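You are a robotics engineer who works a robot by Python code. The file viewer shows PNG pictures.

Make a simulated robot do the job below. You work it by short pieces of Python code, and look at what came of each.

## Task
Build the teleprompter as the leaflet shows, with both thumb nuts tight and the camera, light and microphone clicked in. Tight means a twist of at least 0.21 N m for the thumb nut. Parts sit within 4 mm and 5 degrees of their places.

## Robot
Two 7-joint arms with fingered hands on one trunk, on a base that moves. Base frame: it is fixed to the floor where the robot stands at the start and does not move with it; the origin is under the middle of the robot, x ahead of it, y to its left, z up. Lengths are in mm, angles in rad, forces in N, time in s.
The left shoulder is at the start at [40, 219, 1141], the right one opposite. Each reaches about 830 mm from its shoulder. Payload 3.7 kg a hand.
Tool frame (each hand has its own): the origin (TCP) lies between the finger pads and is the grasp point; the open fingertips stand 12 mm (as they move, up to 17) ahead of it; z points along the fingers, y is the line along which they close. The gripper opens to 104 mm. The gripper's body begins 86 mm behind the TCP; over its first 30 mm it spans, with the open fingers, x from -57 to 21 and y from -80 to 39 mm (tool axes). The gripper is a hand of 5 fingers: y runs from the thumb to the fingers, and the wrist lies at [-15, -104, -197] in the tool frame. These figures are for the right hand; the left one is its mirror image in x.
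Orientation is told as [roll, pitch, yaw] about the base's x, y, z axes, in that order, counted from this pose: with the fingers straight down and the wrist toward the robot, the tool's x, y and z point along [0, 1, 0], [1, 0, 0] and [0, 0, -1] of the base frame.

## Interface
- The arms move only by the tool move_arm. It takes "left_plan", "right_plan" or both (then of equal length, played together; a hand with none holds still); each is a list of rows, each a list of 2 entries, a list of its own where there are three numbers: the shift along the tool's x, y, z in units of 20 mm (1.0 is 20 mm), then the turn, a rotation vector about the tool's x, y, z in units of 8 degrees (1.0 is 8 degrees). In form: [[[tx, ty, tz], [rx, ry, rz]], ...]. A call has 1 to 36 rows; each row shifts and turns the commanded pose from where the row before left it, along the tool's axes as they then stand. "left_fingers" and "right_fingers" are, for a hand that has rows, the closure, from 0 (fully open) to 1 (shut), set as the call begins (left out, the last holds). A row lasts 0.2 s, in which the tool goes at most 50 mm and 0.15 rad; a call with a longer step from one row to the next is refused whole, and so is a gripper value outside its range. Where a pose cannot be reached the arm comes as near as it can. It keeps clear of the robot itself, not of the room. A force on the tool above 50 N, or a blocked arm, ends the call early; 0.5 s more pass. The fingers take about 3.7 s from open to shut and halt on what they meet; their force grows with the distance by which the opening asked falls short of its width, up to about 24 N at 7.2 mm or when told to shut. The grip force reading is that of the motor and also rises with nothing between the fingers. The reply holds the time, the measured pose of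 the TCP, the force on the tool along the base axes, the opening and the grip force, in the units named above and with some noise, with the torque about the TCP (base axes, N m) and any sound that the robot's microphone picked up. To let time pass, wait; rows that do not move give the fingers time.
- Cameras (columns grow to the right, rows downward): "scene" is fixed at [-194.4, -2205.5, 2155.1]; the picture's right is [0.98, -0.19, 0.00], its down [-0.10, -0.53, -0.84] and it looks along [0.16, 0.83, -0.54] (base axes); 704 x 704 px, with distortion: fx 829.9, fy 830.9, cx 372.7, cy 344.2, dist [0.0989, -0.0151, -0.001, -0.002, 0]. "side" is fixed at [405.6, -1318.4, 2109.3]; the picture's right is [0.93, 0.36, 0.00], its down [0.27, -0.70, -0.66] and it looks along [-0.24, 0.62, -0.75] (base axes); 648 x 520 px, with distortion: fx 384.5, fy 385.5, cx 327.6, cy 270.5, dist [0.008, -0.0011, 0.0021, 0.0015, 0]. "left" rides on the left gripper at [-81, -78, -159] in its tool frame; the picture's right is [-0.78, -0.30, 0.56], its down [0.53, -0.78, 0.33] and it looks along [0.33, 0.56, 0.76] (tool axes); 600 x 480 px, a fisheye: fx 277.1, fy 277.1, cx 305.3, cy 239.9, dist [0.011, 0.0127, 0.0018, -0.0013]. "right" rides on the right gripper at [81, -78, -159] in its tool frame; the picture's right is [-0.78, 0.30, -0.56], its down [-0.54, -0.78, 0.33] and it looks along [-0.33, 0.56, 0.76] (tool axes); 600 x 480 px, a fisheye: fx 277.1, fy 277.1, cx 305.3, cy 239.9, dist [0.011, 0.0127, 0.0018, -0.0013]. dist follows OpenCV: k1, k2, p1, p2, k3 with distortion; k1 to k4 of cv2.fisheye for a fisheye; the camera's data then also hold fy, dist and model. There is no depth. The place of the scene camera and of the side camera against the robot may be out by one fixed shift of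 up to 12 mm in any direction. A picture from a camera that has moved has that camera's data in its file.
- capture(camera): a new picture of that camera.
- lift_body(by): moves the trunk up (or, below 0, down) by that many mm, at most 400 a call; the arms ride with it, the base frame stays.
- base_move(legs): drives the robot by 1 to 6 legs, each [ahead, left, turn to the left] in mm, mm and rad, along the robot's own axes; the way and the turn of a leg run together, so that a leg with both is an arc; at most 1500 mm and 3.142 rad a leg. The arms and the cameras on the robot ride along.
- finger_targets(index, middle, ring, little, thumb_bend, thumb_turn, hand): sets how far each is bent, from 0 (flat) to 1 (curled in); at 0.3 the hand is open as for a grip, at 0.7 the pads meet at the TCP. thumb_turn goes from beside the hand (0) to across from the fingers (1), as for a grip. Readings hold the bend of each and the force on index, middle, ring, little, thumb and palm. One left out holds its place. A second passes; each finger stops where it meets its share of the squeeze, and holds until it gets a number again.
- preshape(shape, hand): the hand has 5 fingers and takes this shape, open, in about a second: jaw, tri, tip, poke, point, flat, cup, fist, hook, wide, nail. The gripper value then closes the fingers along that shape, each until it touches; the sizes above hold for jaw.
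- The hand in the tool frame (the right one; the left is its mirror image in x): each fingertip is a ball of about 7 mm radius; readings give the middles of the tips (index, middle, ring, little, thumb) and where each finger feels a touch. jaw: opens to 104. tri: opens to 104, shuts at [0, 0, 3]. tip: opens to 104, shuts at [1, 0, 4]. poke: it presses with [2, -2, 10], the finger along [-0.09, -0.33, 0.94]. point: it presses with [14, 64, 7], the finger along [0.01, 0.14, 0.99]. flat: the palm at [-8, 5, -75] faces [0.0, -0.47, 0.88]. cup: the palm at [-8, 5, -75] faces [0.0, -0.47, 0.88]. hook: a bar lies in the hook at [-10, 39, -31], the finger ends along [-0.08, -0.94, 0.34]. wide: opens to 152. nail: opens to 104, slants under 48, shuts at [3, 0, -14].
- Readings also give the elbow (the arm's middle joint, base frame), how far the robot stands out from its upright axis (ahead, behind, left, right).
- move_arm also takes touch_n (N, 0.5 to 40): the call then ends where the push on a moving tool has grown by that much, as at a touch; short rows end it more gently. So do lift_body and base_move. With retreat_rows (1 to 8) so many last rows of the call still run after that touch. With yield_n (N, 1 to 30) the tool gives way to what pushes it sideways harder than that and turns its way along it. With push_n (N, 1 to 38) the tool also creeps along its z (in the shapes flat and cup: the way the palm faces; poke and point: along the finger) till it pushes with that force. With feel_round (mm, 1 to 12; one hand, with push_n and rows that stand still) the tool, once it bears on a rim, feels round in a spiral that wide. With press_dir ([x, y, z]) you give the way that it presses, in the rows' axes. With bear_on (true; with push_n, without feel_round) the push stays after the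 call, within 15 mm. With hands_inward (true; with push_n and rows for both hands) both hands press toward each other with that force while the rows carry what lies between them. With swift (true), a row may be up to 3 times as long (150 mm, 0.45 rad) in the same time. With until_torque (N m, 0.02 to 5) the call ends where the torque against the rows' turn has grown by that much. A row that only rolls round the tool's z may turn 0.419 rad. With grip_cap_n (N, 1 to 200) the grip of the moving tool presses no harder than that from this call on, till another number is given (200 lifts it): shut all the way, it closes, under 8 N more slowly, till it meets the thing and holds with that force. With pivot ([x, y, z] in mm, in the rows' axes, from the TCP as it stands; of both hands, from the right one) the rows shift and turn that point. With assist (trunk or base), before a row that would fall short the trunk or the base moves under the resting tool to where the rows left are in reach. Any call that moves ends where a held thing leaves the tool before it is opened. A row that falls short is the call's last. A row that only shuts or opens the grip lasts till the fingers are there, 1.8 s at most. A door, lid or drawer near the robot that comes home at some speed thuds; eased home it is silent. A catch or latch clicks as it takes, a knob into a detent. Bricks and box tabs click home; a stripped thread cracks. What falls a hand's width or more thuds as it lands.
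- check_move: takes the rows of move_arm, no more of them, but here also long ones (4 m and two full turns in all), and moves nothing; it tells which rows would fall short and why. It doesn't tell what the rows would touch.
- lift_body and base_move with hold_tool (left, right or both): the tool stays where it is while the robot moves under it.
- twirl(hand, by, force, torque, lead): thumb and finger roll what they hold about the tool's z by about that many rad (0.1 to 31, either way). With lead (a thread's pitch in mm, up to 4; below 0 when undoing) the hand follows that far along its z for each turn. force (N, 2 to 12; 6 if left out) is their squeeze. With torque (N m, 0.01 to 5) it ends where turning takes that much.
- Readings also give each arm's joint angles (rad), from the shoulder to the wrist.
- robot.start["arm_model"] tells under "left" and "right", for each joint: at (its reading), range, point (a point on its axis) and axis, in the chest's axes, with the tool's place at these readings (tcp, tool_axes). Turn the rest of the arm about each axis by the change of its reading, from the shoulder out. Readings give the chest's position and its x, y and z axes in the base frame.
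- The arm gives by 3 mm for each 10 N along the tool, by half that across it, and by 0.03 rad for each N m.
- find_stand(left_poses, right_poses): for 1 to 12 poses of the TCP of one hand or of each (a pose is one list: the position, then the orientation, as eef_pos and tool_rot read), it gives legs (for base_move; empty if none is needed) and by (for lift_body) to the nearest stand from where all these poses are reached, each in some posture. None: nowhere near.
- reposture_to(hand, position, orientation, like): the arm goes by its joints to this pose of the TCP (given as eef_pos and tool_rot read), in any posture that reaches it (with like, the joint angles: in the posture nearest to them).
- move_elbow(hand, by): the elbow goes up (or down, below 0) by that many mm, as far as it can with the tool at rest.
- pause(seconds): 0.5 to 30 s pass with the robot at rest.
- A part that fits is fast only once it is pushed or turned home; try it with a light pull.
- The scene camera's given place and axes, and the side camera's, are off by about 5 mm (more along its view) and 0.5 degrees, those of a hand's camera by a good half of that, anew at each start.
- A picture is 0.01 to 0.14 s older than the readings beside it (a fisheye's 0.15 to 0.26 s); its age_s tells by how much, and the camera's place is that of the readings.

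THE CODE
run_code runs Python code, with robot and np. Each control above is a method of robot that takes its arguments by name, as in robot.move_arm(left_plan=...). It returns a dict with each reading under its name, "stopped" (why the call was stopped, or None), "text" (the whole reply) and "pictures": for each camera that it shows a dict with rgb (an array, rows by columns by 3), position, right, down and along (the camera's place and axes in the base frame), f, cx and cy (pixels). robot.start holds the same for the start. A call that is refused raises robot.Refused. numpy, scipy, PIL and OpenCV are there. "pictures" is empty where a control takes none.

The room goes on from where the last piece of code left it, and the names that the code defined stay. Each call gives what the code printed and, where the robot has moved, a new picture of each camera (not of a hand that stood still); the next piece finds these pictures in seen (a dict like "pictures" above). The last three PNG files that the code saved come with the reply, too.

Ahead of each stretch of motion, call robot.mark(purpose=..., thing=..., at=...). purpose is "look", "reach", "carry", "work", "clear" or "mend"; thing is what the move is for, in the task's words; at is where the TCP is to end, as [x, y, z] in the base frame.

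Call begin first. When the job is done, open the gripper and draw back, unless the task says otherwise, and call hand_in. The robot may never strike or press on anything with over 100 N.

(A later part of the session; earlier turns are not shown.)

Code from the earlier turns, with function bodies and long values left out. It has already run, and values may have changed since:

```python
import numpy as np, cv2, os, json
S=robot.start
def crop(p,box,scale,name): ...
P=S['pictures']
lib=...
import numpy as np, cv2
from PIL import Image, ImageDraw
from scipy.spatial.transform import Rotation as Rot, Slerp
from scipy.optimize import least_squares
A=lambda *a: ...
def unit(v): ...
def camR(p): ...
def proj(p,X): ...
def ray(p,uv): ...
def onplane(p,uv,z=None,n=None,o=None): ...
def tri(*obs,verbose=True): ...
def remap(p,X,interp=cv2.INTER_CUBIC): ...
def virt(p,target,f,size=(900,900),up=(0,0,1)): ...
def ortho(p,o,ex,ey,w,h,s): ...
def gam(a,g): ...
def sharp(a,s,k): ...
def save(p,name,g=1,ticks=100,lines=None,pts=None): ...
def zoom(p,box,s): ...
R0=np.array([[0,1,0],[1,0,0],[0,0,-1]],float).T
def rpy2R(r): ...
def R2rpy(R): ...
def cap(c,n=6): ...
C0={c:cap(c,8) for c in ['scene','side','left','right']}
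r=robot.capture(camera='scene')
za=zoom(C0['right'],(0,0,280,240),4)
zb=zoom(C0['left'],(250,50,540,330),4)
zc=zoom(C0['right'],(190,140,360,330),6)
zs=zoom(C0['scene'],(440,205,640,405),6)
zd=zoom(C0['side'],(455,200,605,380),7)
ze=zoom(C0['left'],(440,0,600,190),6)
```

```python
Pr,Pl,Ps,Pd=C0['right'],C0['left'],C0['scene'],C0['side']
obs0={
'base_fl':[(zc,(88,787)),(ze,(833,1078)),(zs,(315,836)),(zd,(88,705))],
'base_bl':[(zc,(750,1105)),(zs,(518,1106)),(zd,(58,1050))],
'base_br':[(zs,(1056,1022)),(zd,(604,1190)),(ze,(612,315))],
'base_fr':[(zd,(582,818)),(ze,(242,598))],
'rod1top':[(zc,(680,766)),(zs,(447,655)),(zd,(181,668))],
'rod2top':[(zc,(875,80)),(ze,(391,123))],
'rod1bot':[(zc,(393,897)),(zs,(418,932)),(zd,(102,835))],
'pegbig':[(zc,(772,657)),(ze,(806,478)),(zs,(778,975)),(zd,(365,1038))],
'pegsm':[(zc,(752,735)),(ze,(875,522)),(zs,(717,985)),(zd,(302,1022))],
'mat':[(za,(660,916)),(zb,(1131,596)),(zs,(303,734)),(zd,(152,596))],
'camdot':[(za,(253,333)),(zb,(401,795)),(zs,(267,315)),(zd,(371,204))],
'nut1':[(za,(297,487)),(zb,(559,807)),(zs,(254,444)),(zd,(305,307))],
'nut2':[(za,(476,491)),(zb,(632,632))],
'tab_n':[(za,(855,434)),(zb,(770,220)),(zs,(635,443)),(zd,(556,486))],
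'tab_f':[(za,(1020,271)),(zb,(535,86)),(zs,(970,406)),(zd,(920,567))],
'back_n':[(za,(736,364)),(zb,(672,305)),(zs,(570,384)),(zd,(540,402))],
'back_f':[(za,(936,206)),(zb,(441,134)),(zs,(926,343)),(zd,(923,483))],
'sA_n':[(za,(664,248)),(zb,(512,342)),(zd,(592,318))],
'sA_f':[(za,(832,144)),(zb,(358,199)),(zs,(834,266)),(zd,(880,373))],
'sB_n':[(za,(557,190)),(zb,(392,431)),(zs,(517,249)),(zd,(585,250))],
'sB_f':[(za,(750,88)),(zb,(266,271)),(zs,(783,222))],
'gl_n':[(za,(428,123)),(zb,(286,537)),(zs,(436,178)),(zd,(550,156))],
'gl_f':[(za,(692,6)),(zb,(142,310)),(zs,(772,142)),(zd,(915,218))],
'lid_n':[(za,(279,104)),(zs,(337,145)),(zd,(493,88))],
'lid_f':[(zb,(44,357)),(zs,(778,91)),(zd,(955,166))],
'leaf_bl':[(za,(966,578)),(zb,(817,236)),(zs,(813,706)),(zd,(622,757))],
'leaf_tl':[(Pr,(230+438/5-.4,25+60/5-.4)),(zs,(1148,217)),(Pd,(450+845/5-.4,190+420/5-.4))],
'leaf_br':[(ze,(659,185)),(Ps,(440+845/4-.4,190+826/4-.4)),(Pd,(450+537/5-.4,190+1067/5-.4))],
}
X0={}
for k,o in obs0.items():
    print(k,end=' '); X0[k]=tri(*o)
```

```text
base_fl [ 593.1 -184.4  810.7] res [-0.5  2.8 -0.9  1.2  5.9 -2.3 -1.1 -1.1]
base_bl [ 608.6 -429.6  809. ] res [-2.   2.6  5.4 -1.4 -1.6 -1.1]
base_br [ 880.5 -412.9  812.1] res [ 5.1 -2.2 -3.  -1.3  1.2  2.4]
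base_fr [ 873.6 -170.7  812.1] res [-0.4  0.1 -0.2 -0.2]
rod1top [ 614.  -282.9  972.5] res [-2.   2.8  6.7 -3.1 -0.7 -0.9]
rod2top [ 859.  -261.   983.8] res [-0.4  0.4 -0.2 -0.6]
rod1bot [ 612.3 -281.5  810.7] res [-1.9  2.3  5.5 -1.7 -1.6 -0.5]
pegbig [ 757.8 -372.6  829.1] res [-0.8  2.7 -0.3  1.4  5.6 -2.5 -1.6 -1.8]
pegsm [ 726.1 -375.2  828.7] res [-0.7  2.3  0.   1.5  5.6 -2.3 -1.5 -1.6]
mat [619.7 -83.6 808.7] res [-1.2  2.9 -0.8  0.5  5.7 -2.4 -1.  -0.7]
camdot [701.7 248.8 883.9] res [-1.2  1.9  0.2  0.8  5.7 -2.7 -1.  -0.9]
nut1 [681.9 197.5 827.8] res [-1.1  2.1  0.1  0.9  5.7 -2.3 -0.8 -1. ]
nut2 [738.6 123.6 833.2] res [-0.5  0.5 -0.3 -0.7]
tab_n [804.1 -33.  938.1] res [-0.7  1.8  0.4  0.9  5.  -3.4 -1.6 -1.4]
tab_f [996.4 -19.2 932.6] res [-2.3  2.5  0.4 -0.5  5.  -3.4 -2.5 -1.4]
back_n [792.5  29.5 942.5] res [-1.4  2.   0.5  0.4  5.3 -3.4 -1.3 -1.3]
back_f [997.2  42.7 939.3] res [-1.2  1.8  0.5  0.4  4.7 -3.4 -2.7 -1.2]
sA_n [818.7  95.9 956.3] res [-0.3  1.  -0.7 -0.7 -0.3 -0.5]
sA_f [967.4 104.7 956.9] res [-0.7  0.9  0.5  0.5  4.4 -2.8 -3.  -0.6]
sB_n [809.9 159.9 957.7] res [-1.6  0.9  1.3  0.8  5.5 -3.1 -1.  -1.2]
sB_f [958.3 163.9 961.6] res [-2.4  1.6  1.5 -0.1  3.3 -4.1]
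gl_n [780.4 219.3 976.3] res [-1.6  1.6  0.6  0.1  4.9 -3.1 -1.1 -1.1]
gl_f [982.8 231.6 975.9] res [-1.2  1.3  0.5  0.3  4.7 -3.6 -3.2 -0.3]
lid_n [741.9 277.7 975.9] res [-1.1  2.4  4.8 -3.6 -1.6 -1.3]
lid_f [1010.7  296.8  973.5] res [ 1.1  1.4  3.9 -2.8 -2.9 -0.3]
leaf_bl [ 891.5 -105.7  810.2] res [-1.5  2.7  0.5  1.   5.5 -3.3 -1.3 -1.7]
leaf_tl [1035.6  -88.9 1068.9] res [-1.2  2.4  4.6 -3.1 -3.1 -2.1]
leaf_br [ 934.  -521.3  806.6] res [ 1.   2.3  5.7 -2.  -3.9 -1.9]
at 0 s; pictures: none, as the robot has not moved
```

```python
lib2=r'''
AM=robot.start['arm_model']
def rodr(a,t):
    K=np.array([[0,-a[2],a[1]],[a[2],0,-a[0]],[-a[1],a[0],0]]); return np.eye(3)+np.sin(t)*K+(1-np.cos(t))*K@K
AMn={h:dict(at=A(AM[h]['at']),rng=A(AM[h]['range']),pt=A(AM[h]['point']),ax=np.array([unit(a) for a in AM[h]['axis']]),tcp=A(AM[h]['tcp']),R=A(AM[h]['tool_axes']).T) for h in AM}
def fk(h,q,chest=None,jac=False):
    m=AMn[h]
    R,t=(np.eye(3),np.zeros(3)) if chest is None else (chest[1].copy(),chest[0].copy())
    pts=[];axs=[]
    for i in range(7):
        pts.append(R@m['pt'][i]+t); axs.append(R@m['ax'][i])
        Ri=rodr(m['ax'][i],q[i]-m['at'][i]); ti=m['pt'][i]-Ri@m['pt'][i]
        t=R@ti+t; R=R@Ri
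    p=R@m['tcp']+t; Rt=R@m['R']; pts=np.array(pts); axs=np.array(axs)
    if jac: return p,Rt,pts,np.r_[np.cross(axs,p-pts).T,axs.T]
    return p,Rt,pts
def ik(h,p,R,chest,q0,it=60,marg=0.03,center=0.0):
    m=AMn[h]; q=A(q0).copy(); lo=m['rng'][:,0]+marg; hi=m['rng'][:,1]-marg; mid=(lo+hi)/2; half=(hi-lo)/2
    for k in range(it):
        pp,RR,pts,J=fk(h,q,chest,True)
        e=np.r_[(p-pp)/300,Rot.from_matrix(R@RR.T).as_rotvec()]; J[:3]/=300
        if np.linalg.norm(e)<1e-4 and (center==0 or k>it-10): break
        W=np.ones(7)
        for rep in range(3):
            Jw=J*W; Ji=Jw.T@np.linalg.inv(Jw@Jw.T+1e-3*np.eye(6)); dq=Ji@e
            if center and k<it-10:
                g=-((q-mid)/half)**5*center; dq=dq+W*((np.eye(7)-np.linalg.pinv(Jw)@Jw)@g)
            bad=((q+dq>hi)&(q>=hi-1e-6))|((q+dq<lo)&(q<=lo+1e-6))
            if not (bad&(W>0)).any(): break
            W[bad]=0
        n=np.abs(dq).max()
        if n>0.3: dq*=0.3/n
        q=np.clip(q+dq,lo,hi)
    pp,RR,pts=fk(h,q,chest)
    return q,np.linalg.norm(p-pp),np.linalg.norm(Rot.from_matrix(R@RR.T).as_rotvec()),pts
def margin(h,q):
    r=AMn[h]['rng']; return np.minimum(q-r[:,0],r[:,1]-q).min()
def chest_of(r): return A(r['chest position']),A(r['chest axes']).T
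def chest_at(x,y,th=0,z=1140.6): return A(x+3*np.cos(th),y+3*np.sin(th),z),rodr(A(0,0,1),th)
def pose(r,h): return A(r[h+'_eef_pos']),rpy2R(r[h+'_tool_rot'])
Rx=lambda d: rodr(A(1,0,0),np.radians(d)); Ry=lambda d: rodr(A(0,1,0),np.radians(d)); Rz=lambda d: rodr(A(0,0,1),np.radians(d))
'''
open('lib2.py','w').write(lib2); exec(lib2)
for h in ['left','right']:
    p,R,pts=fk(h,S[h+'_joint angles'],chest_of(S)); print(p,R2rpy(R),pose(S,h)[0]); print(((pts-p)@R).round(0))
# top view maps
a=ortho(Pd,(1200,700,805),(0,-1,0),(-1,0,0),1500,800,0.7)
b=ortho(Pr,(1200,700,805),(0,-1,0),(-1,0,0),1500,800,0.7)
save(np.vstack([a,b]),'a.png',0.8,70)
a=ortho(Pr,(1000,1000,0),(0,-1,0),(-1,0,0),2000,1500,0.4)
b=ortho(Pl,(1000,1000,0),(0,-1,0),(-1,0,0),2000,1500,0.4)
c=ortho(Pd,(1000,1000,0),(0,-1,0),(-1,0,0),2000,1500,0.4)
d=ortho(Ps,(1000,1000,0),(0,-1,0),(-1,0,0),2000,1500,0.4)
save(np.vstack([np.hstack([a,b]),np.hstack([c,d])]),'b.png',0.7,40)
```

```text
[ 544.388  220.554 1142.662] [-0.    -0.002 -0.002] [ 547.5  219.7 1140.6]
[[ -71. -504.    0.]
 [  -2. -504.    0.]
 [  53. -427.    8.]
 [ 171. -238.   12.]
 [ 128. -184.  -54.]
 [  15. -104. -197.]
 [  15.  -71. -153.]]
[ 509.655 -217.825 1125.804] [ 0.001 -0.001 -0.   ] [ 512.6 -217.  1123.7]
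[[  67. -470.  -16.]
 [  -1. -470.  -16.]
 [ -66. -400.  -11.]
 [-206. -227.  -11.]
 [-152. -176.  -72.]
 [ -15. -104. -197.]
 [ -15.  -71. -153.]]
at 0 s; pictures: a.png, b.png
```

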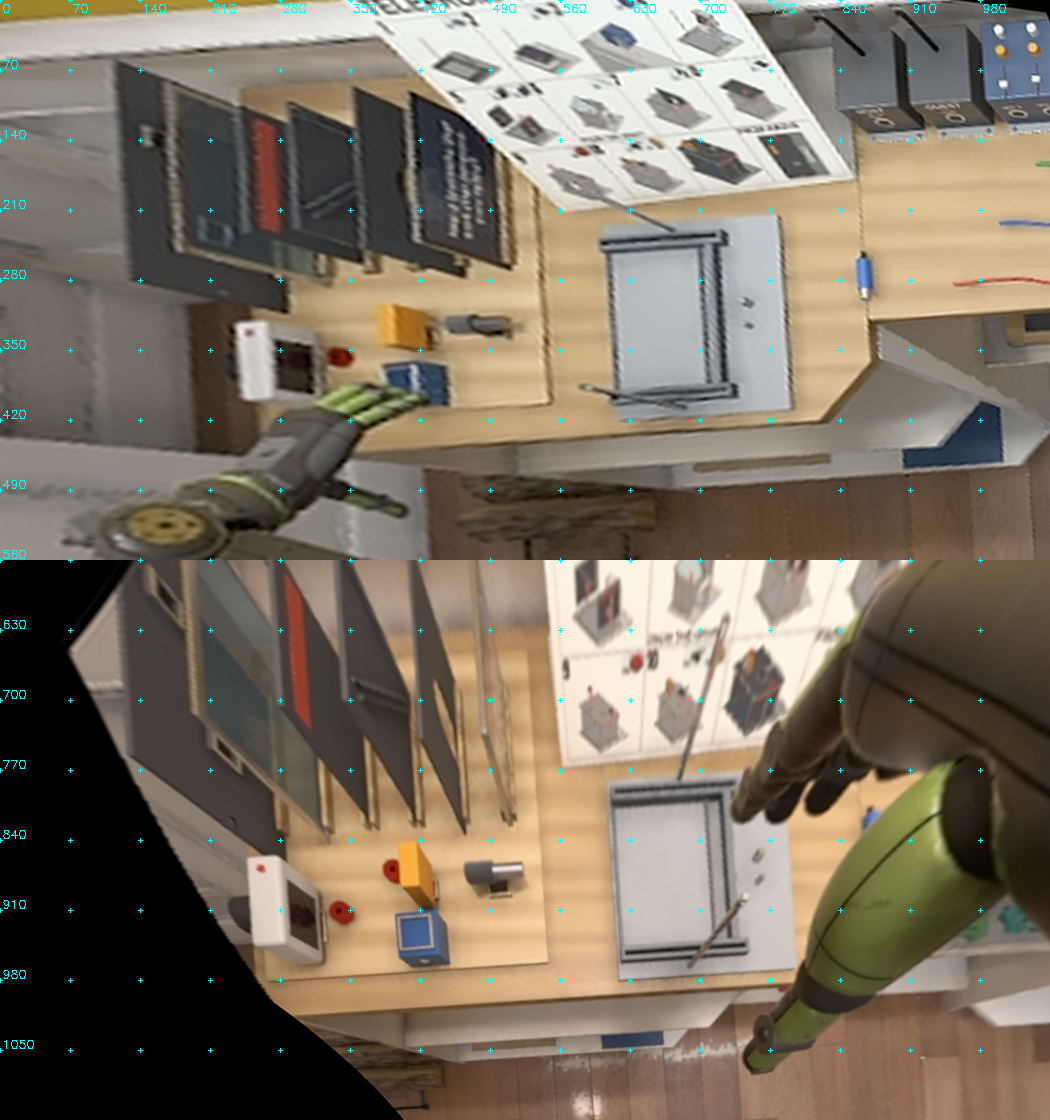

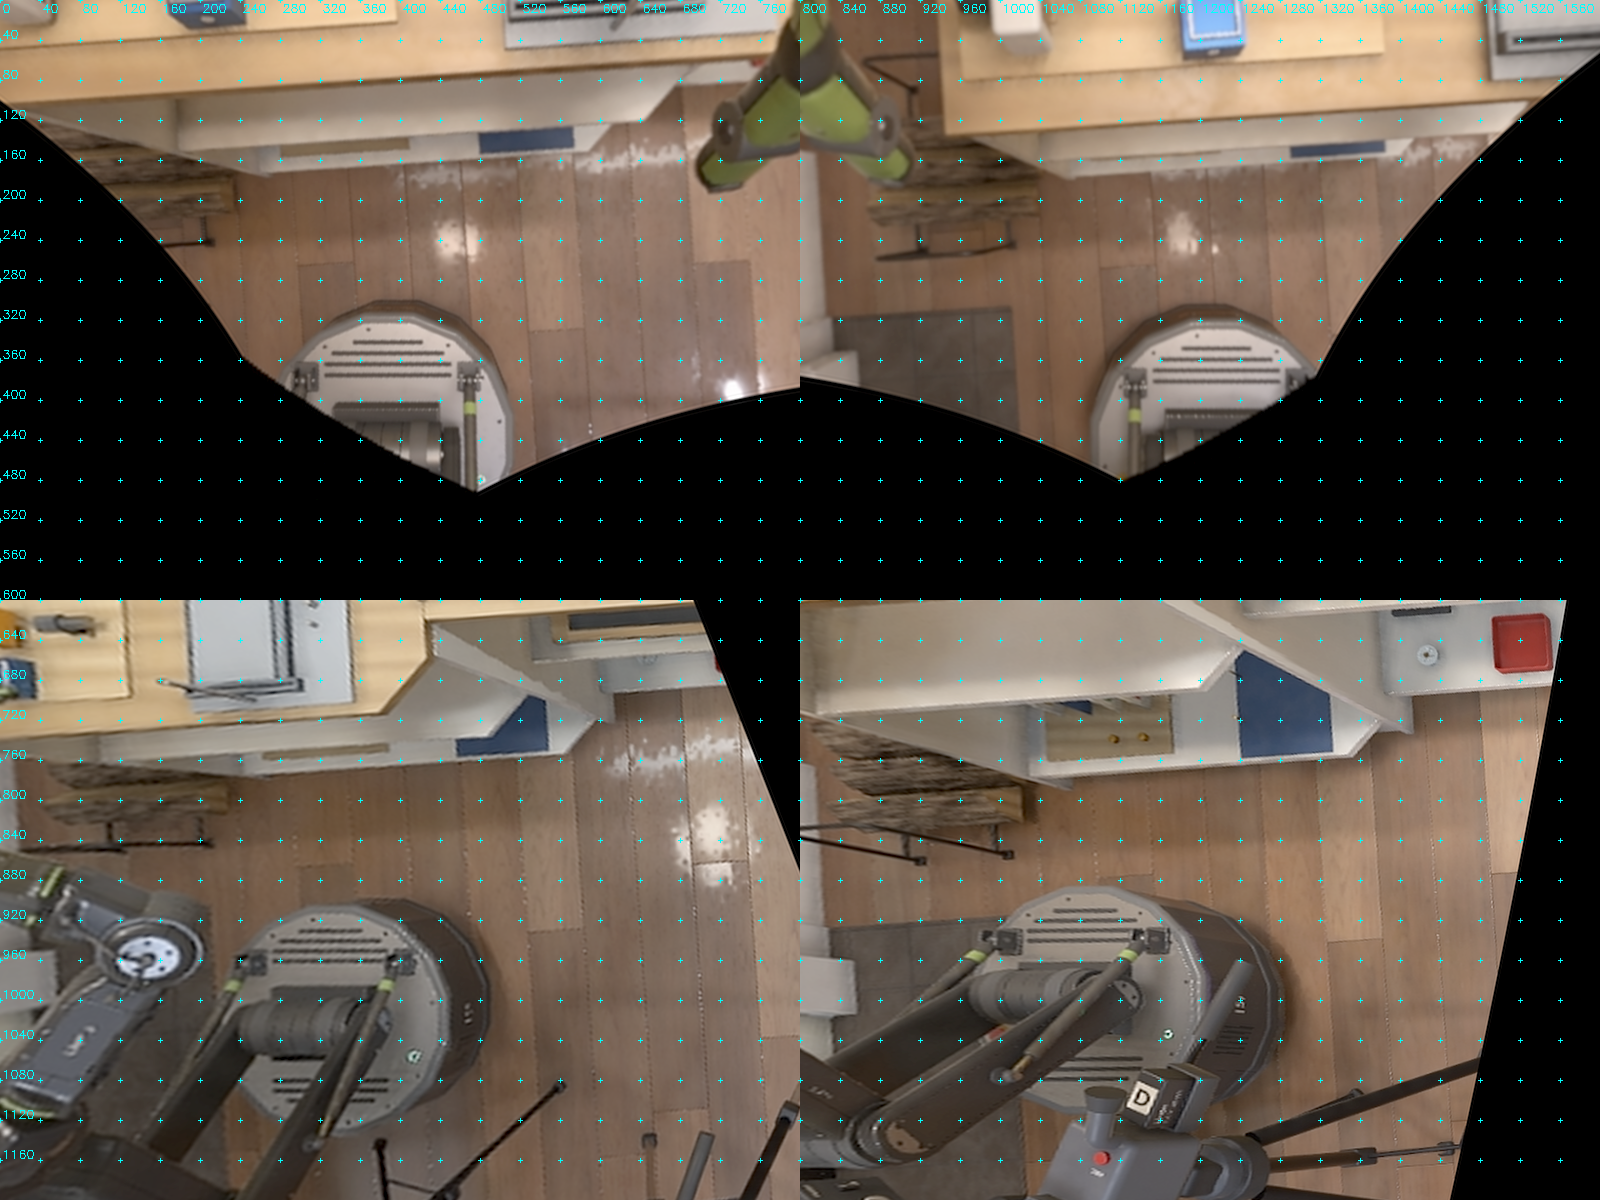

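```python
lib3=r'''
CAMT={}
for h in ['left','right']:
    p_,R_=pose(robot.start,h); c_=robot.start['pictures'][h]
    CAMT[h]=((c_['position']-p_)@R_, camR(c_)@R_)
def camat(h,p,R):
    c=dict(robot.start['pictures'][h]); c['position']=p+R@CAMT[h][0]; M=CAMT[h][1]@R.T
    c['right'],c['down'],c['along']=M; return c
HM=np.zeros((480,600),np.uint8); cv2.circle(HM,(305,240),315,1,-1)
cv2.fillPoly(HM,[np.array([(305,220),(335,198),(385,183),(420,188),(530,283),(600,290),(600,480),(480,480),(445,405),(400,345),(275,390),(258,370),(320,320),(345,280),(375,258),(330,248)],np.int32)],0)
def visible(h,p,R,X):
    uv=proj(camat(h,p,R),X).reshape(-1,2)
    u=uv[:,0].copy(); ok=(u>3)&(u<596)&(uv[:,1]>3)&(uv[:,1]<476)
    if h=='left': u=610.6-u
    return ok&(HM[np.clip(uv[:,1],0,479).astype(int),np.clip(u,0,599).astype(int)]>0)
def seg(a,b,r0,r1,n): return np.c_[np.linspace(a,b,n),np.linspace(r0,r1,n)]
def handsph(h,op=104):
    t=op/104; L=[]
    for x,dz in [(6,0),(-11,0),(-28,-4),(-43,-18)]:
        tip=A(x,7+52*t,4+dz); mid=A(x,30+22*t,-38+dz/2); kn=A(x,15,-85+dz/3)
        L+=[seg(tip,mid,7.5,11,6),seg(mid,kn,11,14,4)]
    tip=A(0,-8-52*t,3); mid=A(0,-32-22*t,-40); kn=A(0,-42,-100)
    L+=[seg(tip,mid,7.5,12,6),seg(mid,kn,12,20,4)]
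    for x in (-36,0): L+=[seg((x,5,-92),(x,-48,-128),22,25,4)]
    L+=[seg((-15,-62,-142),(-15,-104,-197),40,48,3),seg((81,-78,-159),(20,-78,-159),22,15,3)]
    Sx=np.vstack(L)
    if h=='left': Sx[:,0]*=-1
    return Sx
def boxd(X,b):
    c,R,hs=b; d=np.abs((X-c)@R)-hs
    return np.linalg.norm(np.maximum(d,0),axis=-1)+np.minimum(d.max(-1),0)
def clear(h,p,R,op=104,pts=None,skip=(),W=None):
    W=WORLD if W is None else W
    Sx=handsph(h,op); X=Sx[:,:3]@R.T+p; r=Sx[:,3]
    if pts is not None:
        E=np.vstack([seg(pts[5],pts[3],45,55,7),seg(pts[3],pts[1],55,60,6)]); X=np.vstack([X,E[:,:3]]); r=np.r_[r,E[:,3]]
    best=(1e9,None,None)
    for k,b in W.items():
        if k in skip: continue
        d=boxd(X,b)-r; i=d.argmin()
        if d[i]<best[0]: best=(round(float(d[i]),1),k,int(i))
    return best
def path(p0,R0_,wps,v=35,w=0.12,blend=True,nmin=2,ease=True):
    """smooth path through waypoints [(p,R),...]; v mm and w rad per row at most"""
    P=[A(p0)]+[A(x[0]) for x in wps]; Rs=[R0_]+[x[1] for x in wps]
    T=[0]
    for i in range(len(P)-1):
        vi=wps[i][2] if len(wps[i])>2 else v
        T.append(T[-1]+max(np.linalg.norm(P[i+1]-P[i])/vi,np.linalg.norm(Rot.from_matrix(Rs[i].T@Rs[i+1]).as_rotvec())/w,1e-3))
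    T=A(T); P=A(P); sl=Slerp(T,Rot.from_matrix(Rs)); hw=1.0 if ease else 0.0
    n=max(nmin,int(np.ceil(T[-1]+2*hw))); out=[]
    for t in np.linspace(-hw,T[-1]+hw,n+1)[1:]:
        ts=np.clip(t+np.linspace(-hw,hw,11),0,T[-1])
        out.append((np.stack([np.interp(ts,T,P[:,j]) for j in range(3)],-1).mean(0),sl(ts).mean().as_matrix()))
    return out
def torows(p0,R0_,poses):
    rows=[]; p,R=A(p0),R0_
    for q,Q in poses:
        rows.append([list(map(float,R.T@(q-p)/20)),list(map(float,Rot.from_matrix(R.T@Q).as_rotvec()/np.radians(8)))]); p,R=q,Q
    return rows
ZR=[[0,0,0],[0,0,0]]
def upd(r):
    global ST
    ST=dict(ST); ST.update({k:v for k,v in r.items() if k!='pictures'}); LOG.append({k:v for k,v in r.items() if k!='pictures'}); return r
def show(r,hs=('left','right'),full=False):
    known=set(robot.start.keys())
    print('t',r.get('t'),'stopped:',r['stopped'])
    for h in hs:
        if h+'_eef_pos' not in r: continue
        print(' ',h,'pos',A(r[h+'_eef_pos']),'rot',A(r[h+'_tool_rot']),'F',A(r[h+'_contact_force']),'T',A(r[h+'_ft_torque']),'open',r[h+'_opening'],'grip',r[h+'_grip_force'],'ff',A(r[h+'_finger forces']))
        print('     q',A(r[h+'_joint angles']),'margin',round(margin(h,A(r[h+'_joint angles'])),2),'chest',A(r['chest position']))
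        if full: print('     tips',r[h+'_fingertips'] if isinstance(r[h+'_fingertips'],list) else A(r[h+'_fingertips']).tolist(),'bend',A(r[h+'_bend']))
    for l in r['text'].split('\n'):
        if l.split(':')[0] not in known: print('  >',l)
def sim(h,poses,op=104,skip=(),chest=None,q=None,verbose=True):
    chest=chest_of(ST) if chest is None else chest; q=A(ST[h+'_joint angles']) if q is None else q
    worst=(1e9,); emax=0; mm=9
    for i,(p,R) in enumerate(poses):
        q,ep,er,pts=ik(h,p,R,chest,q,it=25,center=0.03); c=clear(h,p,R,op,pts,skip)
        emax=max(emax,ep+300*er); mm=min(mm,margin(h,q))
        if c[0]<worst[0]: worst=c+(i,)
    if verbose: print(h,'rows',len(poses),'clear',worst,'ikerr',round(emax,1),'margin',round(mm,2),'q',q.round(2))
    return worst,emax,mm,q
def plan(h,wps,op=104,skip=(),check=True,**kw):
    p0,R0_=pose(ST,h); poses=path(p0,R0_,wps,**kw); rows=torows(p0,R0_,poses)
    if check:
        sim(h,poses,op,skip)
        k=int(np.ceil(len(poses)/36)); sub=poses[::-1][::k][::-1]
        print('check:',robot.check_move(**{h+'_plan':torows(p0,R0_,sub)})['text'])
    return rows
def run(h,rows,fingers=None,full=False,quiet=False,**kw):
    for i in range(0,len(rows),36):
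        a={h+'_plan':rows[i:i+36]}
        if fingers is not None and i==0: a[h+'_fingers']=fingers
        r=upd(robot.move_arm(**a,**kw))
        if r['stopped']: break
    if not quiet: show(r,(h,),full)
    return r
def go(h,wps,fingers=None,v=35,w=0.12,hold=0,nmin=2,ease=True,**kw):
    return run(h,plan(h,wps,check=False,v=v,w=w,nmin=nmin,ease=ease)+[ZR]*hold,fingers,**kw)
def mark(purpose,thing,at): robot.mark(purpose=purpose,thing=thing,at=[float(round(x,1)) for x in at])
'''
open('lib3.py','w').write(lib3); exec(lib3)
ST={k:v for k,v in S.items() if k!='pictures'}; LOG=[]
RW=Rz(3.5)
def platebox(n,f,th=8,z0=808):
    c=(n+f)/2; L=np.linalg.norm((f-n)[:2]); return (A(c[0],c[1],(c[2]+z0)/2),RW,A(L/2,th/2,(c[2]-z0)/2))
WORLD={k:platebox(X0[k+'_n'],X0[k+'_f']) for k in ['tab','back','sA','sB','gl','lid']}
WORLD['table']=(A(835,-90,403),RW,A(265,440,402))
WORLD['wall']=(A(1195,0,1000),RW,A(100,2000,1000))
lex=unit(X0['leaf_br']-X0['leaf_bl']); lex[2]=0; lex=unit(lex); lup=X0['leaf_tl']-X0['leaf_bl']; lup=unit(lup-lex*(lup@lex)); ln=np.cross(lex,lup)
Lf=lambda u,v,n=0: X0['leaf_bl']+lex*u+lup*v+ln*n
WORLD['leaf']=(Lf(210,148,-3),np.c_[lex,lup,ln],A(212,150,3))
WORLD['rod1']=(A(613,-281,895),RW,A(4,4,88)); WORLD['rod2']=(A(863,-266,895),RW,A(4,4,88))
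WORLD['base']=(A(739,-299,815),RW,A(140,123,12))
WORLD['cam']=(A(672,250,845),RW,A(52,20,40)); WORLD['riser']=(A(648,70,828),RW,A(28,28,22)); WORLD['light']=(A(727,85,840),RW,A(28,12,32)); WORLD['mic']=(A(722,5,835),RW,A(14,38,28))
rng=np.random.default_rng(0)
ch=chest_at(230,-130)
import time; t0=time.time()
res={}
for nm,(u0,u1) in {'L':(5,215),'R':(205,415)}.items():
    G=np.array([Lf(u,v) for u in np.linspace(u0+15,u1-10,5) for v in np.linspace(15,255,5)])
    out=[]
    for i in range(9000):
        R=Rz(rng.uniform(-60,20))@Ry(rng.uniform(-50,20))@Rx(rng.uniform(-40,40))@R0
        c=Lf((u0+u1)/2+rng.uniform(-50,50),rng.uniform(140,260),rng.uniform(150,230)); p=c-R@CAMT['right'][0]
        if visible('right',p,R,G).mean()<0.99: continue
        cl=clear('right',p,R,50)
        if cl[0]<25: continue
        d=np.linalg.norm(G-c,axis=1); sc=np.mean(277/d*np.sqrt(((c-G)@ln)/d))
        out.append((sc,p,R,cl))
    out.sort(key=lambda x:-x[0]); res[nm]=[]
    for sc,p,R,cl in out[:25]:
        q,ep,er,pts=ik('right',p,R,ch,S['right_joint angles'],center=0.05)
        if ep<1 and er<0.01: print(nm,round(sc,2),p.round(),np.degrees(R2rpy(R)).round(),cl,round(margin('right',q),2)); res[nm].append((p,R))
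print(time.time()-t0)
```

```text
L 1.06 [ 933. -333.  975.] [ -2. -15. -10.] (31.5, 'leaf', 0) 0.46
L 1.05 [ 945. -302.  982.] [ -8. -24.   6.] (25.2, 'leaf', 0) 0.29
L 1.05 [ 942. -327.  976.] [  7. -16. -19.] (25.2, 'leaf', 0) 0.39
L 1.05 [ 896. -322.  928.] [ 16. -16. -23.] (30.4, 'rod2', 42) 0.21
L 1.03 [ 935. -351.  971.] [ -0. -16.  -6.] (29.0, 'leaf', 0) 0.47
L 1.03 [ 940. -316.  973.] [ 20. -23. -24.] (28.4, 'leaf', 0) 0.14
L 1.03 [ 947. -312.  988.] [ 19. -25. -29.] (30.9, 'leaf', 0) 0.17
L 1.02 [ 921. -345.  969.] [ 10. -27. -19.] (45.3, 'leaf', 0) 0.1
L 1.02 [ 911. -318.  977.] [  2. -22. -16.] (25.3, 'rod2', 44) 0.24
L 1.01 [ 918. -306.  949.] [14. -8. -8.] (27.3, 'leaf', 0) 0.63
L 1.01 [ 930. -310.  998.] [  8. -33. -19.] (25.0, 'rod2', 44) 0.09
L 1.0 [ 944. -311.  991.] [ 22. -27. -28.] (29.8, 'rod2', 45) 0.11
L 1.0 [ 946. -315.  982.] [ 28. -21. -34.] (28.8, 'leaf', 0) 0.15
L 1.0 [ 923. -311.  945.] [ 25. -16. -15.] (25.5, 'leaf', 10) 0.37
L 1.0 [ 964. -297. 1021.] [  0. -30.  -5.] (30.0, 'leaf', 0) 0.19
L 1.0 [ 936. -315.  976.] [  6. -17.  -3.] (28.8, 'leaf', 0) 0.51
L 0.99 [ 929. -310.  998.] [ -1. -20. -11.] (33.1, 'rod2', 43) 0.37
L 0.98 [ 946. -339.  991.] [  3. -15.  -7.] (28.7, 'leaf', 0) 0.54
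L 0.98 [ 941. -276.  994.] [ 11. -21. -18.] (25.5, 'rod2', 44) 0.31
L 0.98 [ 904. -324.  950.] [ 23.  -4. -29.] (30.7, 'rod2', 40) 0.48
L 0.97 [ 951. -325.  991.] [ 19. -19. -22.] (25.6, 'leaf', 0) 0.33
L 0.97 [ 936. -317. 1005.] [ 16. -25. -29.] (38.2, 'rod2', 44) 0.2
L 0.97 [ 933. -341.  977.] [  2. -14.   2.] (32.7, 'leaf', 0) 0.6
L 0.97 [ 946. -326. 1025.] [-19. -11.  10.] (42.0, 'leaf', 0) 0.47
R 1.12 [ 944. -509.  967.] [ -4. -20. -19.] (35.4, 'leaf', 0) 0.37
R 1.11 [ 938. -489.  955.] [  5. -14. -31.] (33.4, 'leaf', 0) 0.43
R 1.09 [ 928. -494.  928.] [ 15. -19. -23.] (30.8, 'leaf', 0) 0.36
R 1.08 [ 949. -528.  947.] [ 15. -26. -21.] (28.6, 'leaf', 0) 0.37
R 1.08 [ 962. -491.  972.] [ 16. -21. -37.] (25.8, 'leaf', 0) 0.25
R 1.08 [ 927. -506.  922.] [ 26. -21. -34.] (32.6, 'leaf', 0) 0.19
R 1.08 [ 965. -515.  978.] [  1. -29.  -8.] (26.5, 'leaf', 0) 0.4
R 1.08 [ 939. -484.  947.] [  4. -16. -11.] (26.2, 'leaf', 0) 0.59
R 1.07 [ 956. -516.  985.] [ -3. -18. -19.] (34.4, 'leaf', 0) 0.49
R 1.07 [ 946. -494.  943.] [ 29. -35. -30.] (30.6, 'leaf', 0) 0.03
R 1.07 [ 950. -525.  943.] [ 36. -33. -38.] (34.0, 'leaf', 0) 0.03
R 1.07 [ 920. -462.  928.] [ 27. -12. -42.] (36.5, 'leaf', 0) 0.25
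R 1.07 [ 902. -468.  926.] [ 18.   1. -34.] (45.9, 'leaf', 0) 0.65
R 1.06 [ 921. -488.  921.] [ 24.   6. -21.] (25.0, 'leaf', 0) 0.42
R 1.06 [ 953. -507.  962.] [ 11. -39. -12.] (33.9, 'leaf', 0) 0.09
R 1.06 [ 908. -472.  913.] [ 24. -22. -38.] (43.3, 'leaf', 0) 0.03
R 1.06 [ 923. -476.  942.] [  5. -14. -19.] (37.6, 'leaf', 0) 0.46
R 1.06 [ 907. -484.  940.] [ 14. -17. -38.] (56.3, 'leaf', 0) 0.22
R 1.06 [ 922. -466.  928.] [ 34.   9. -49.] (31.8, 'leaf', 0) 0.63
R 1.05 [ 908. -469.  905.] [ 25. -12. -23.] (32.6, 'leaf', 0) 0.57
R 1.05 [ 950. -501.  959.] [ 19. -33. -21.] (32.7, 'leaf', 0) 0.16
R 1.05 [ 953. -524.  982.] [ -4. -20.  -6.] (35.9, 'leaf', 0) 0.47
R 1.05 [ 907. -491.  938.] [ 12.  -7. -27.] (49.7, 'leaf', 0) 0.57
2.6950809955596924
at 0 s; pictures: none, as the robot has not moved
```

```python
mark('reach','teleprompter parts and leaflet',(742,-347,1124))
r=upd(robot.base_move(legs=[[230,-130,0]])); print(r['text'])
C1={c:cap(c,8) for c in ['left','right']}
def capw(c,n=8):
    p=cap(c,n); del p['ims']
    if c in('left','right'): p['hand']=c; p['tool']=pose(ST,c)
    return p
for c in C1: C1[c]['hand']=c; C1[c]['tool']=pose(ST,c); C0[c]['hand']=c; C0[c]['tool']=pose(S,c)
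for c,n in [('left','a.png'),('right','b.png')]:
    save(zoom(C1[c],(0,0,600,480),2),n,0.8,pts=list(X0.values()))
```

```text
t: 2.6
left_eef_pos: [777.0, 88.6, 1140.6]
left_tool_rot: [0.0, 0.002, 0.001]
left_contact_force: [-0.3, 0.9, 0.2]
left_ft_torque: [0.02, -0.01, -0.02]
left_opening: 103.8
left_grip_force: 0.1
left_shape: jaw
left_bend: [0.3, 0.3, 0.3, 0.3, 0.3, 0.97]
left_finger forces: [0.0, 0.0, 0.0, 0.0, 0.1, 0.0]
left_fingertips: [[-6.4, 58.0, 3.3], [11.4, 59.0, 3.8], [27.7, 60.0, 0.0], [43.0, 57.4, -19.3], [0.3, -59.0, 1.7]]
left_joint angles: [1.471, 0.616, -0.712, 1.635, 0.969, -1.913, 0.649]
left_elbow: [534.0, 261.1, 1129.5]
right_eef_pos: [743.5, -350.1, 1123.9]
right_tool_rot: [0.001, 0.004, 0.002]
right_contact_force: [-0.7, 0.1, 0.2]
right_ft_torque: [0.02, 0.02, 0.0]
right_opening: 104.0
right_grip_force: 0.1
right_shape: jaw
right_bend: [0.3, 0.3, 0.3, 0.3, 0.3, 0.97]
right_finger forces: [0.1, 0.0, 0.0, 0.0, 0.0, 0.0]
right_fingertips: [[5.9, 57.1, 3.2], [-10.8, 58.7, 3.8], [-28.5, 58.7, 0.0], [-43.2, 57.0, -18.7], [0.3, -59.0, 1.9]]
right_joint angles: [1.494, 0.745, -0.829, 1.812, -2.035, 1.862, -2.34]
right_elbow: [514.5, -558.4, 1136.9]
trunk travel left (down, up): [-378.0, 93.0]
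robot x, y, heading: [236.9, -135.1, 0.002]
stands out: [624.0, 357.0, 471.0, 503.0]
chest position: [233.2, -132.8, 1140.1]
chest axes: [[1.0, 0.0016, -0.0027], [-0.0016, 1.0, 0.0002], [0.0027, -0.0002, 1.0]]
at 3 s; pictures: scene, right, left, side, a.png, b.png
```

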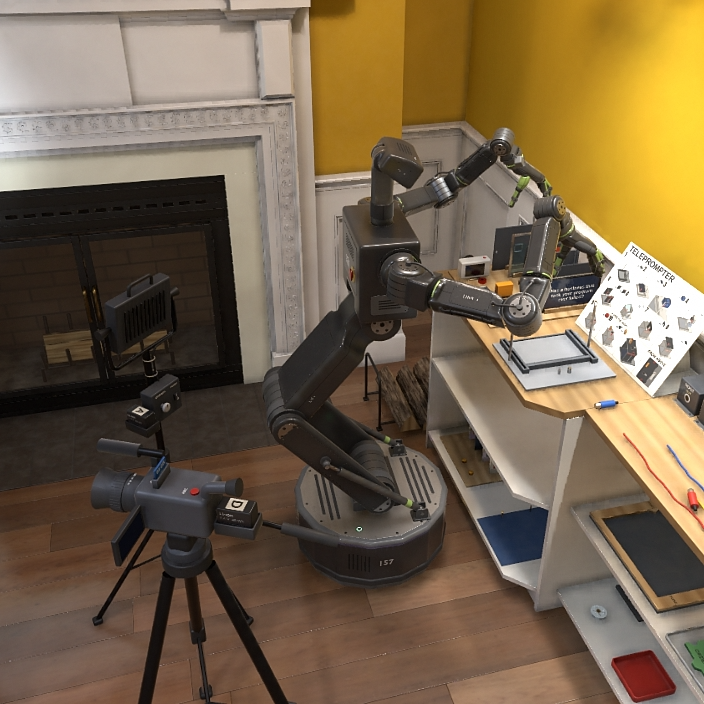

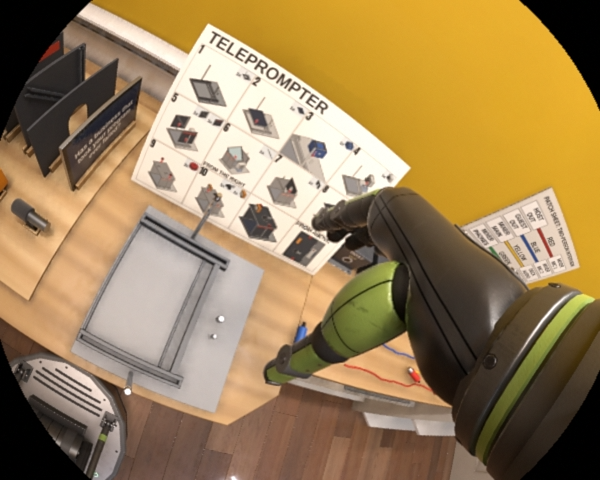

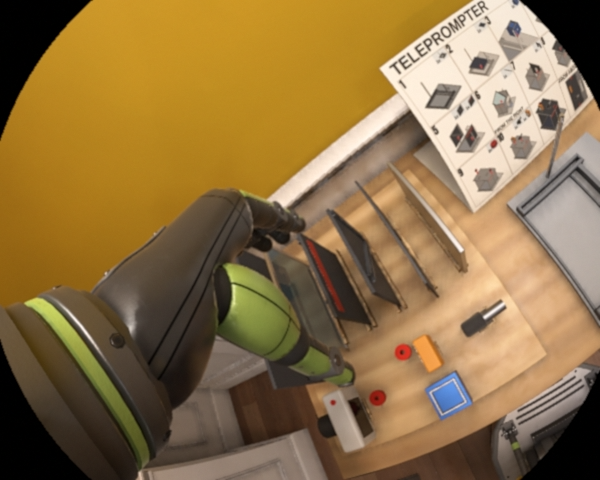

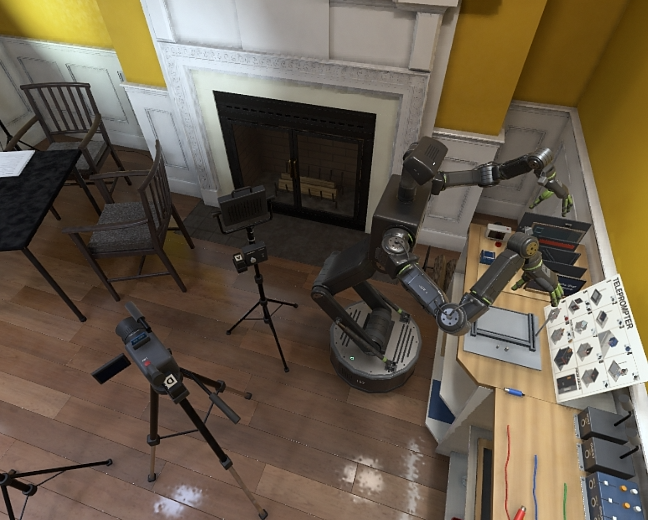

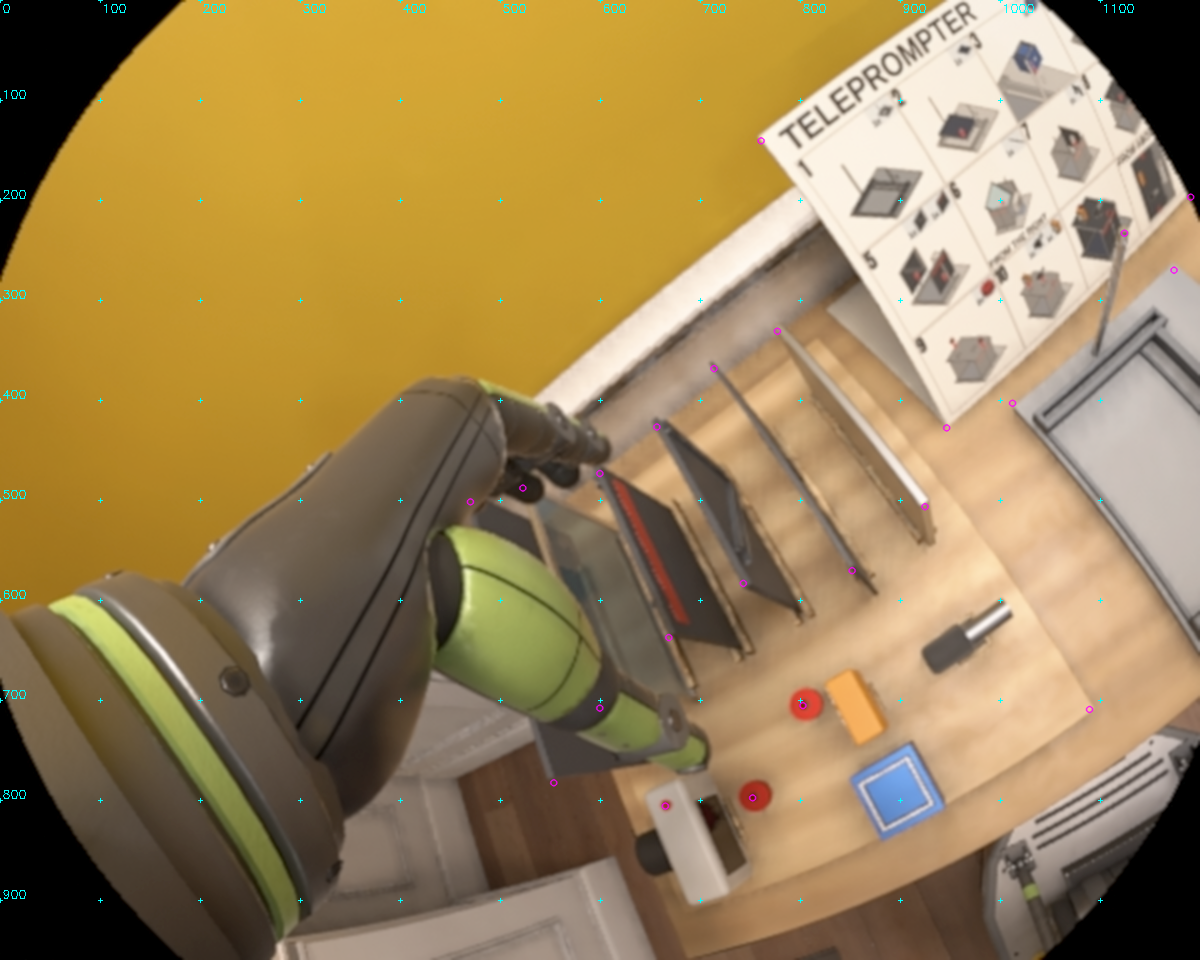

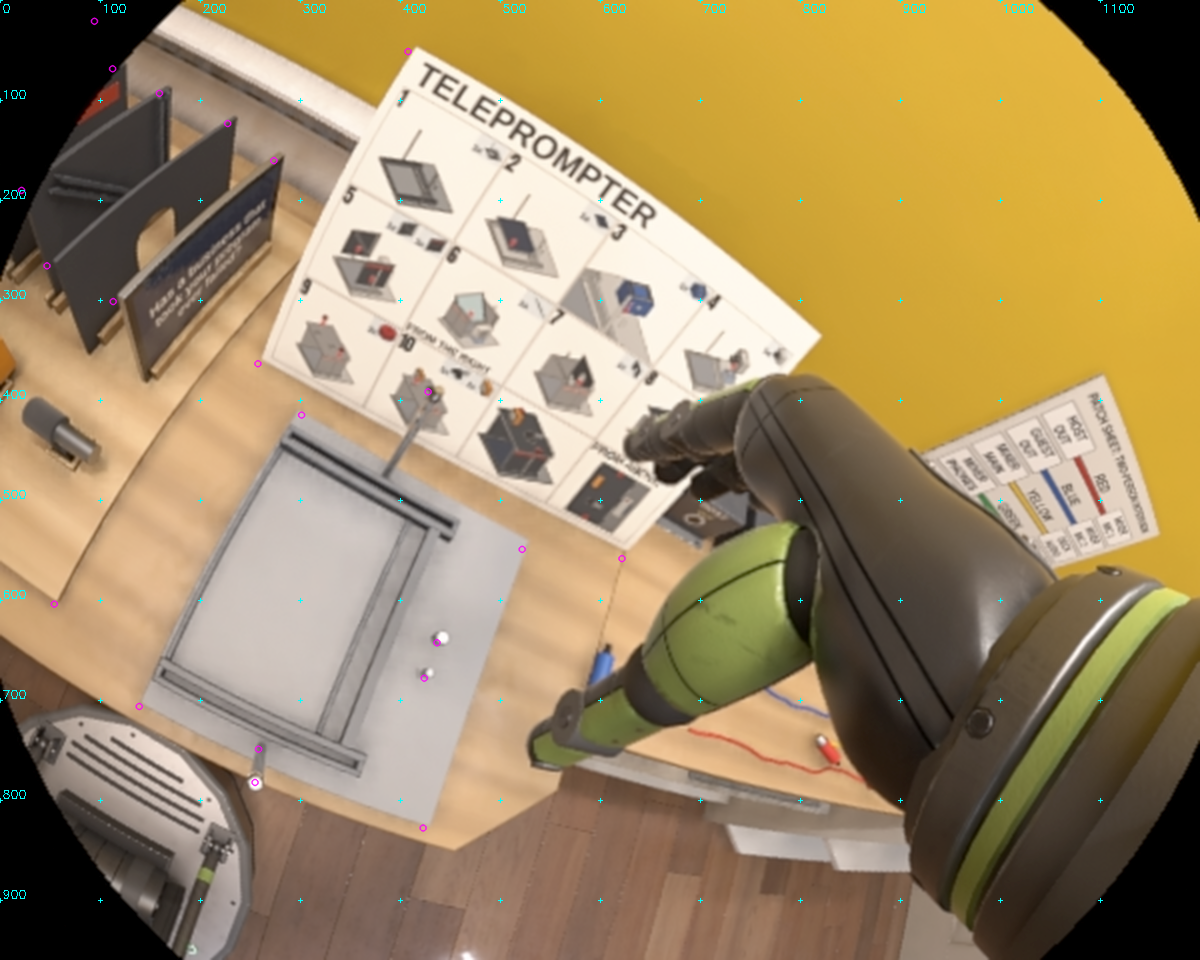

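```python
pR=A(932,-495,968); RR=rpy2R(np.radians([-2,-17,-18]))
rows=plan('right',[(pR,RR)],op=50)
mark('look','leaflet',pR)
r=run('right',rows,0.5,full=True)
C2=capw('right')
def leafimg(p,u0,u1,v0,v1,s): return ortho(p,Lf(u0,v1),lex,-lup,u1-u0,v1-v0,s)
save(sharp(leafimg(C2,195,425,0,275,5),3,0.8),'a.png',1,0)
```

```text
right rows 11 clear (44.2, 'leaf', 0, 10) ikerr 0.0 margin 0.23 q [ 1.56  0.79 -1.59  1.24 -2.37  0.95 -2.1 ]
check: every row is in reach
right fingertips at the last pose, as now bent (base frame): [[987.0, -506.0, 983.0], [983.0, -523.0, 983.0], [976.0, -538.0, 988.0], [964.0, -550.0, 1006.0], [878.0, -477.0, 950.0]]
t 5.9 stopped: None
  right pos [ 933.6 -495.4  969.9] rot [-0.034 -0.297 -0.314] F [-0.2  0.  -0.3] T [-0.01 -0.01  0.01] open 51.3 grip 0.0 ff [0.  0.1 0.1 0.  0.1 0. ]
     q [ 1.251  0.747 -1.045  1.258 -2.573  1.101 -2.318] margin 0.29 chest [ 235.  -132.7 1143.1]
     tips [[6.0, 33.5, 4.1], [-10.2, 32.7, 3.9], [-27.2, 34.0, 0.3], [-42.9, 35.1, -12.4], [-0.5, -34.1, 3.1]] bend [0.5  0.5  0.5  0.51 0.51 1.  ]
  > right joints allow a turn about the tool's z of: [1.396, -0.524]
at 6 s; pictures: scene, right, side, a.png
```

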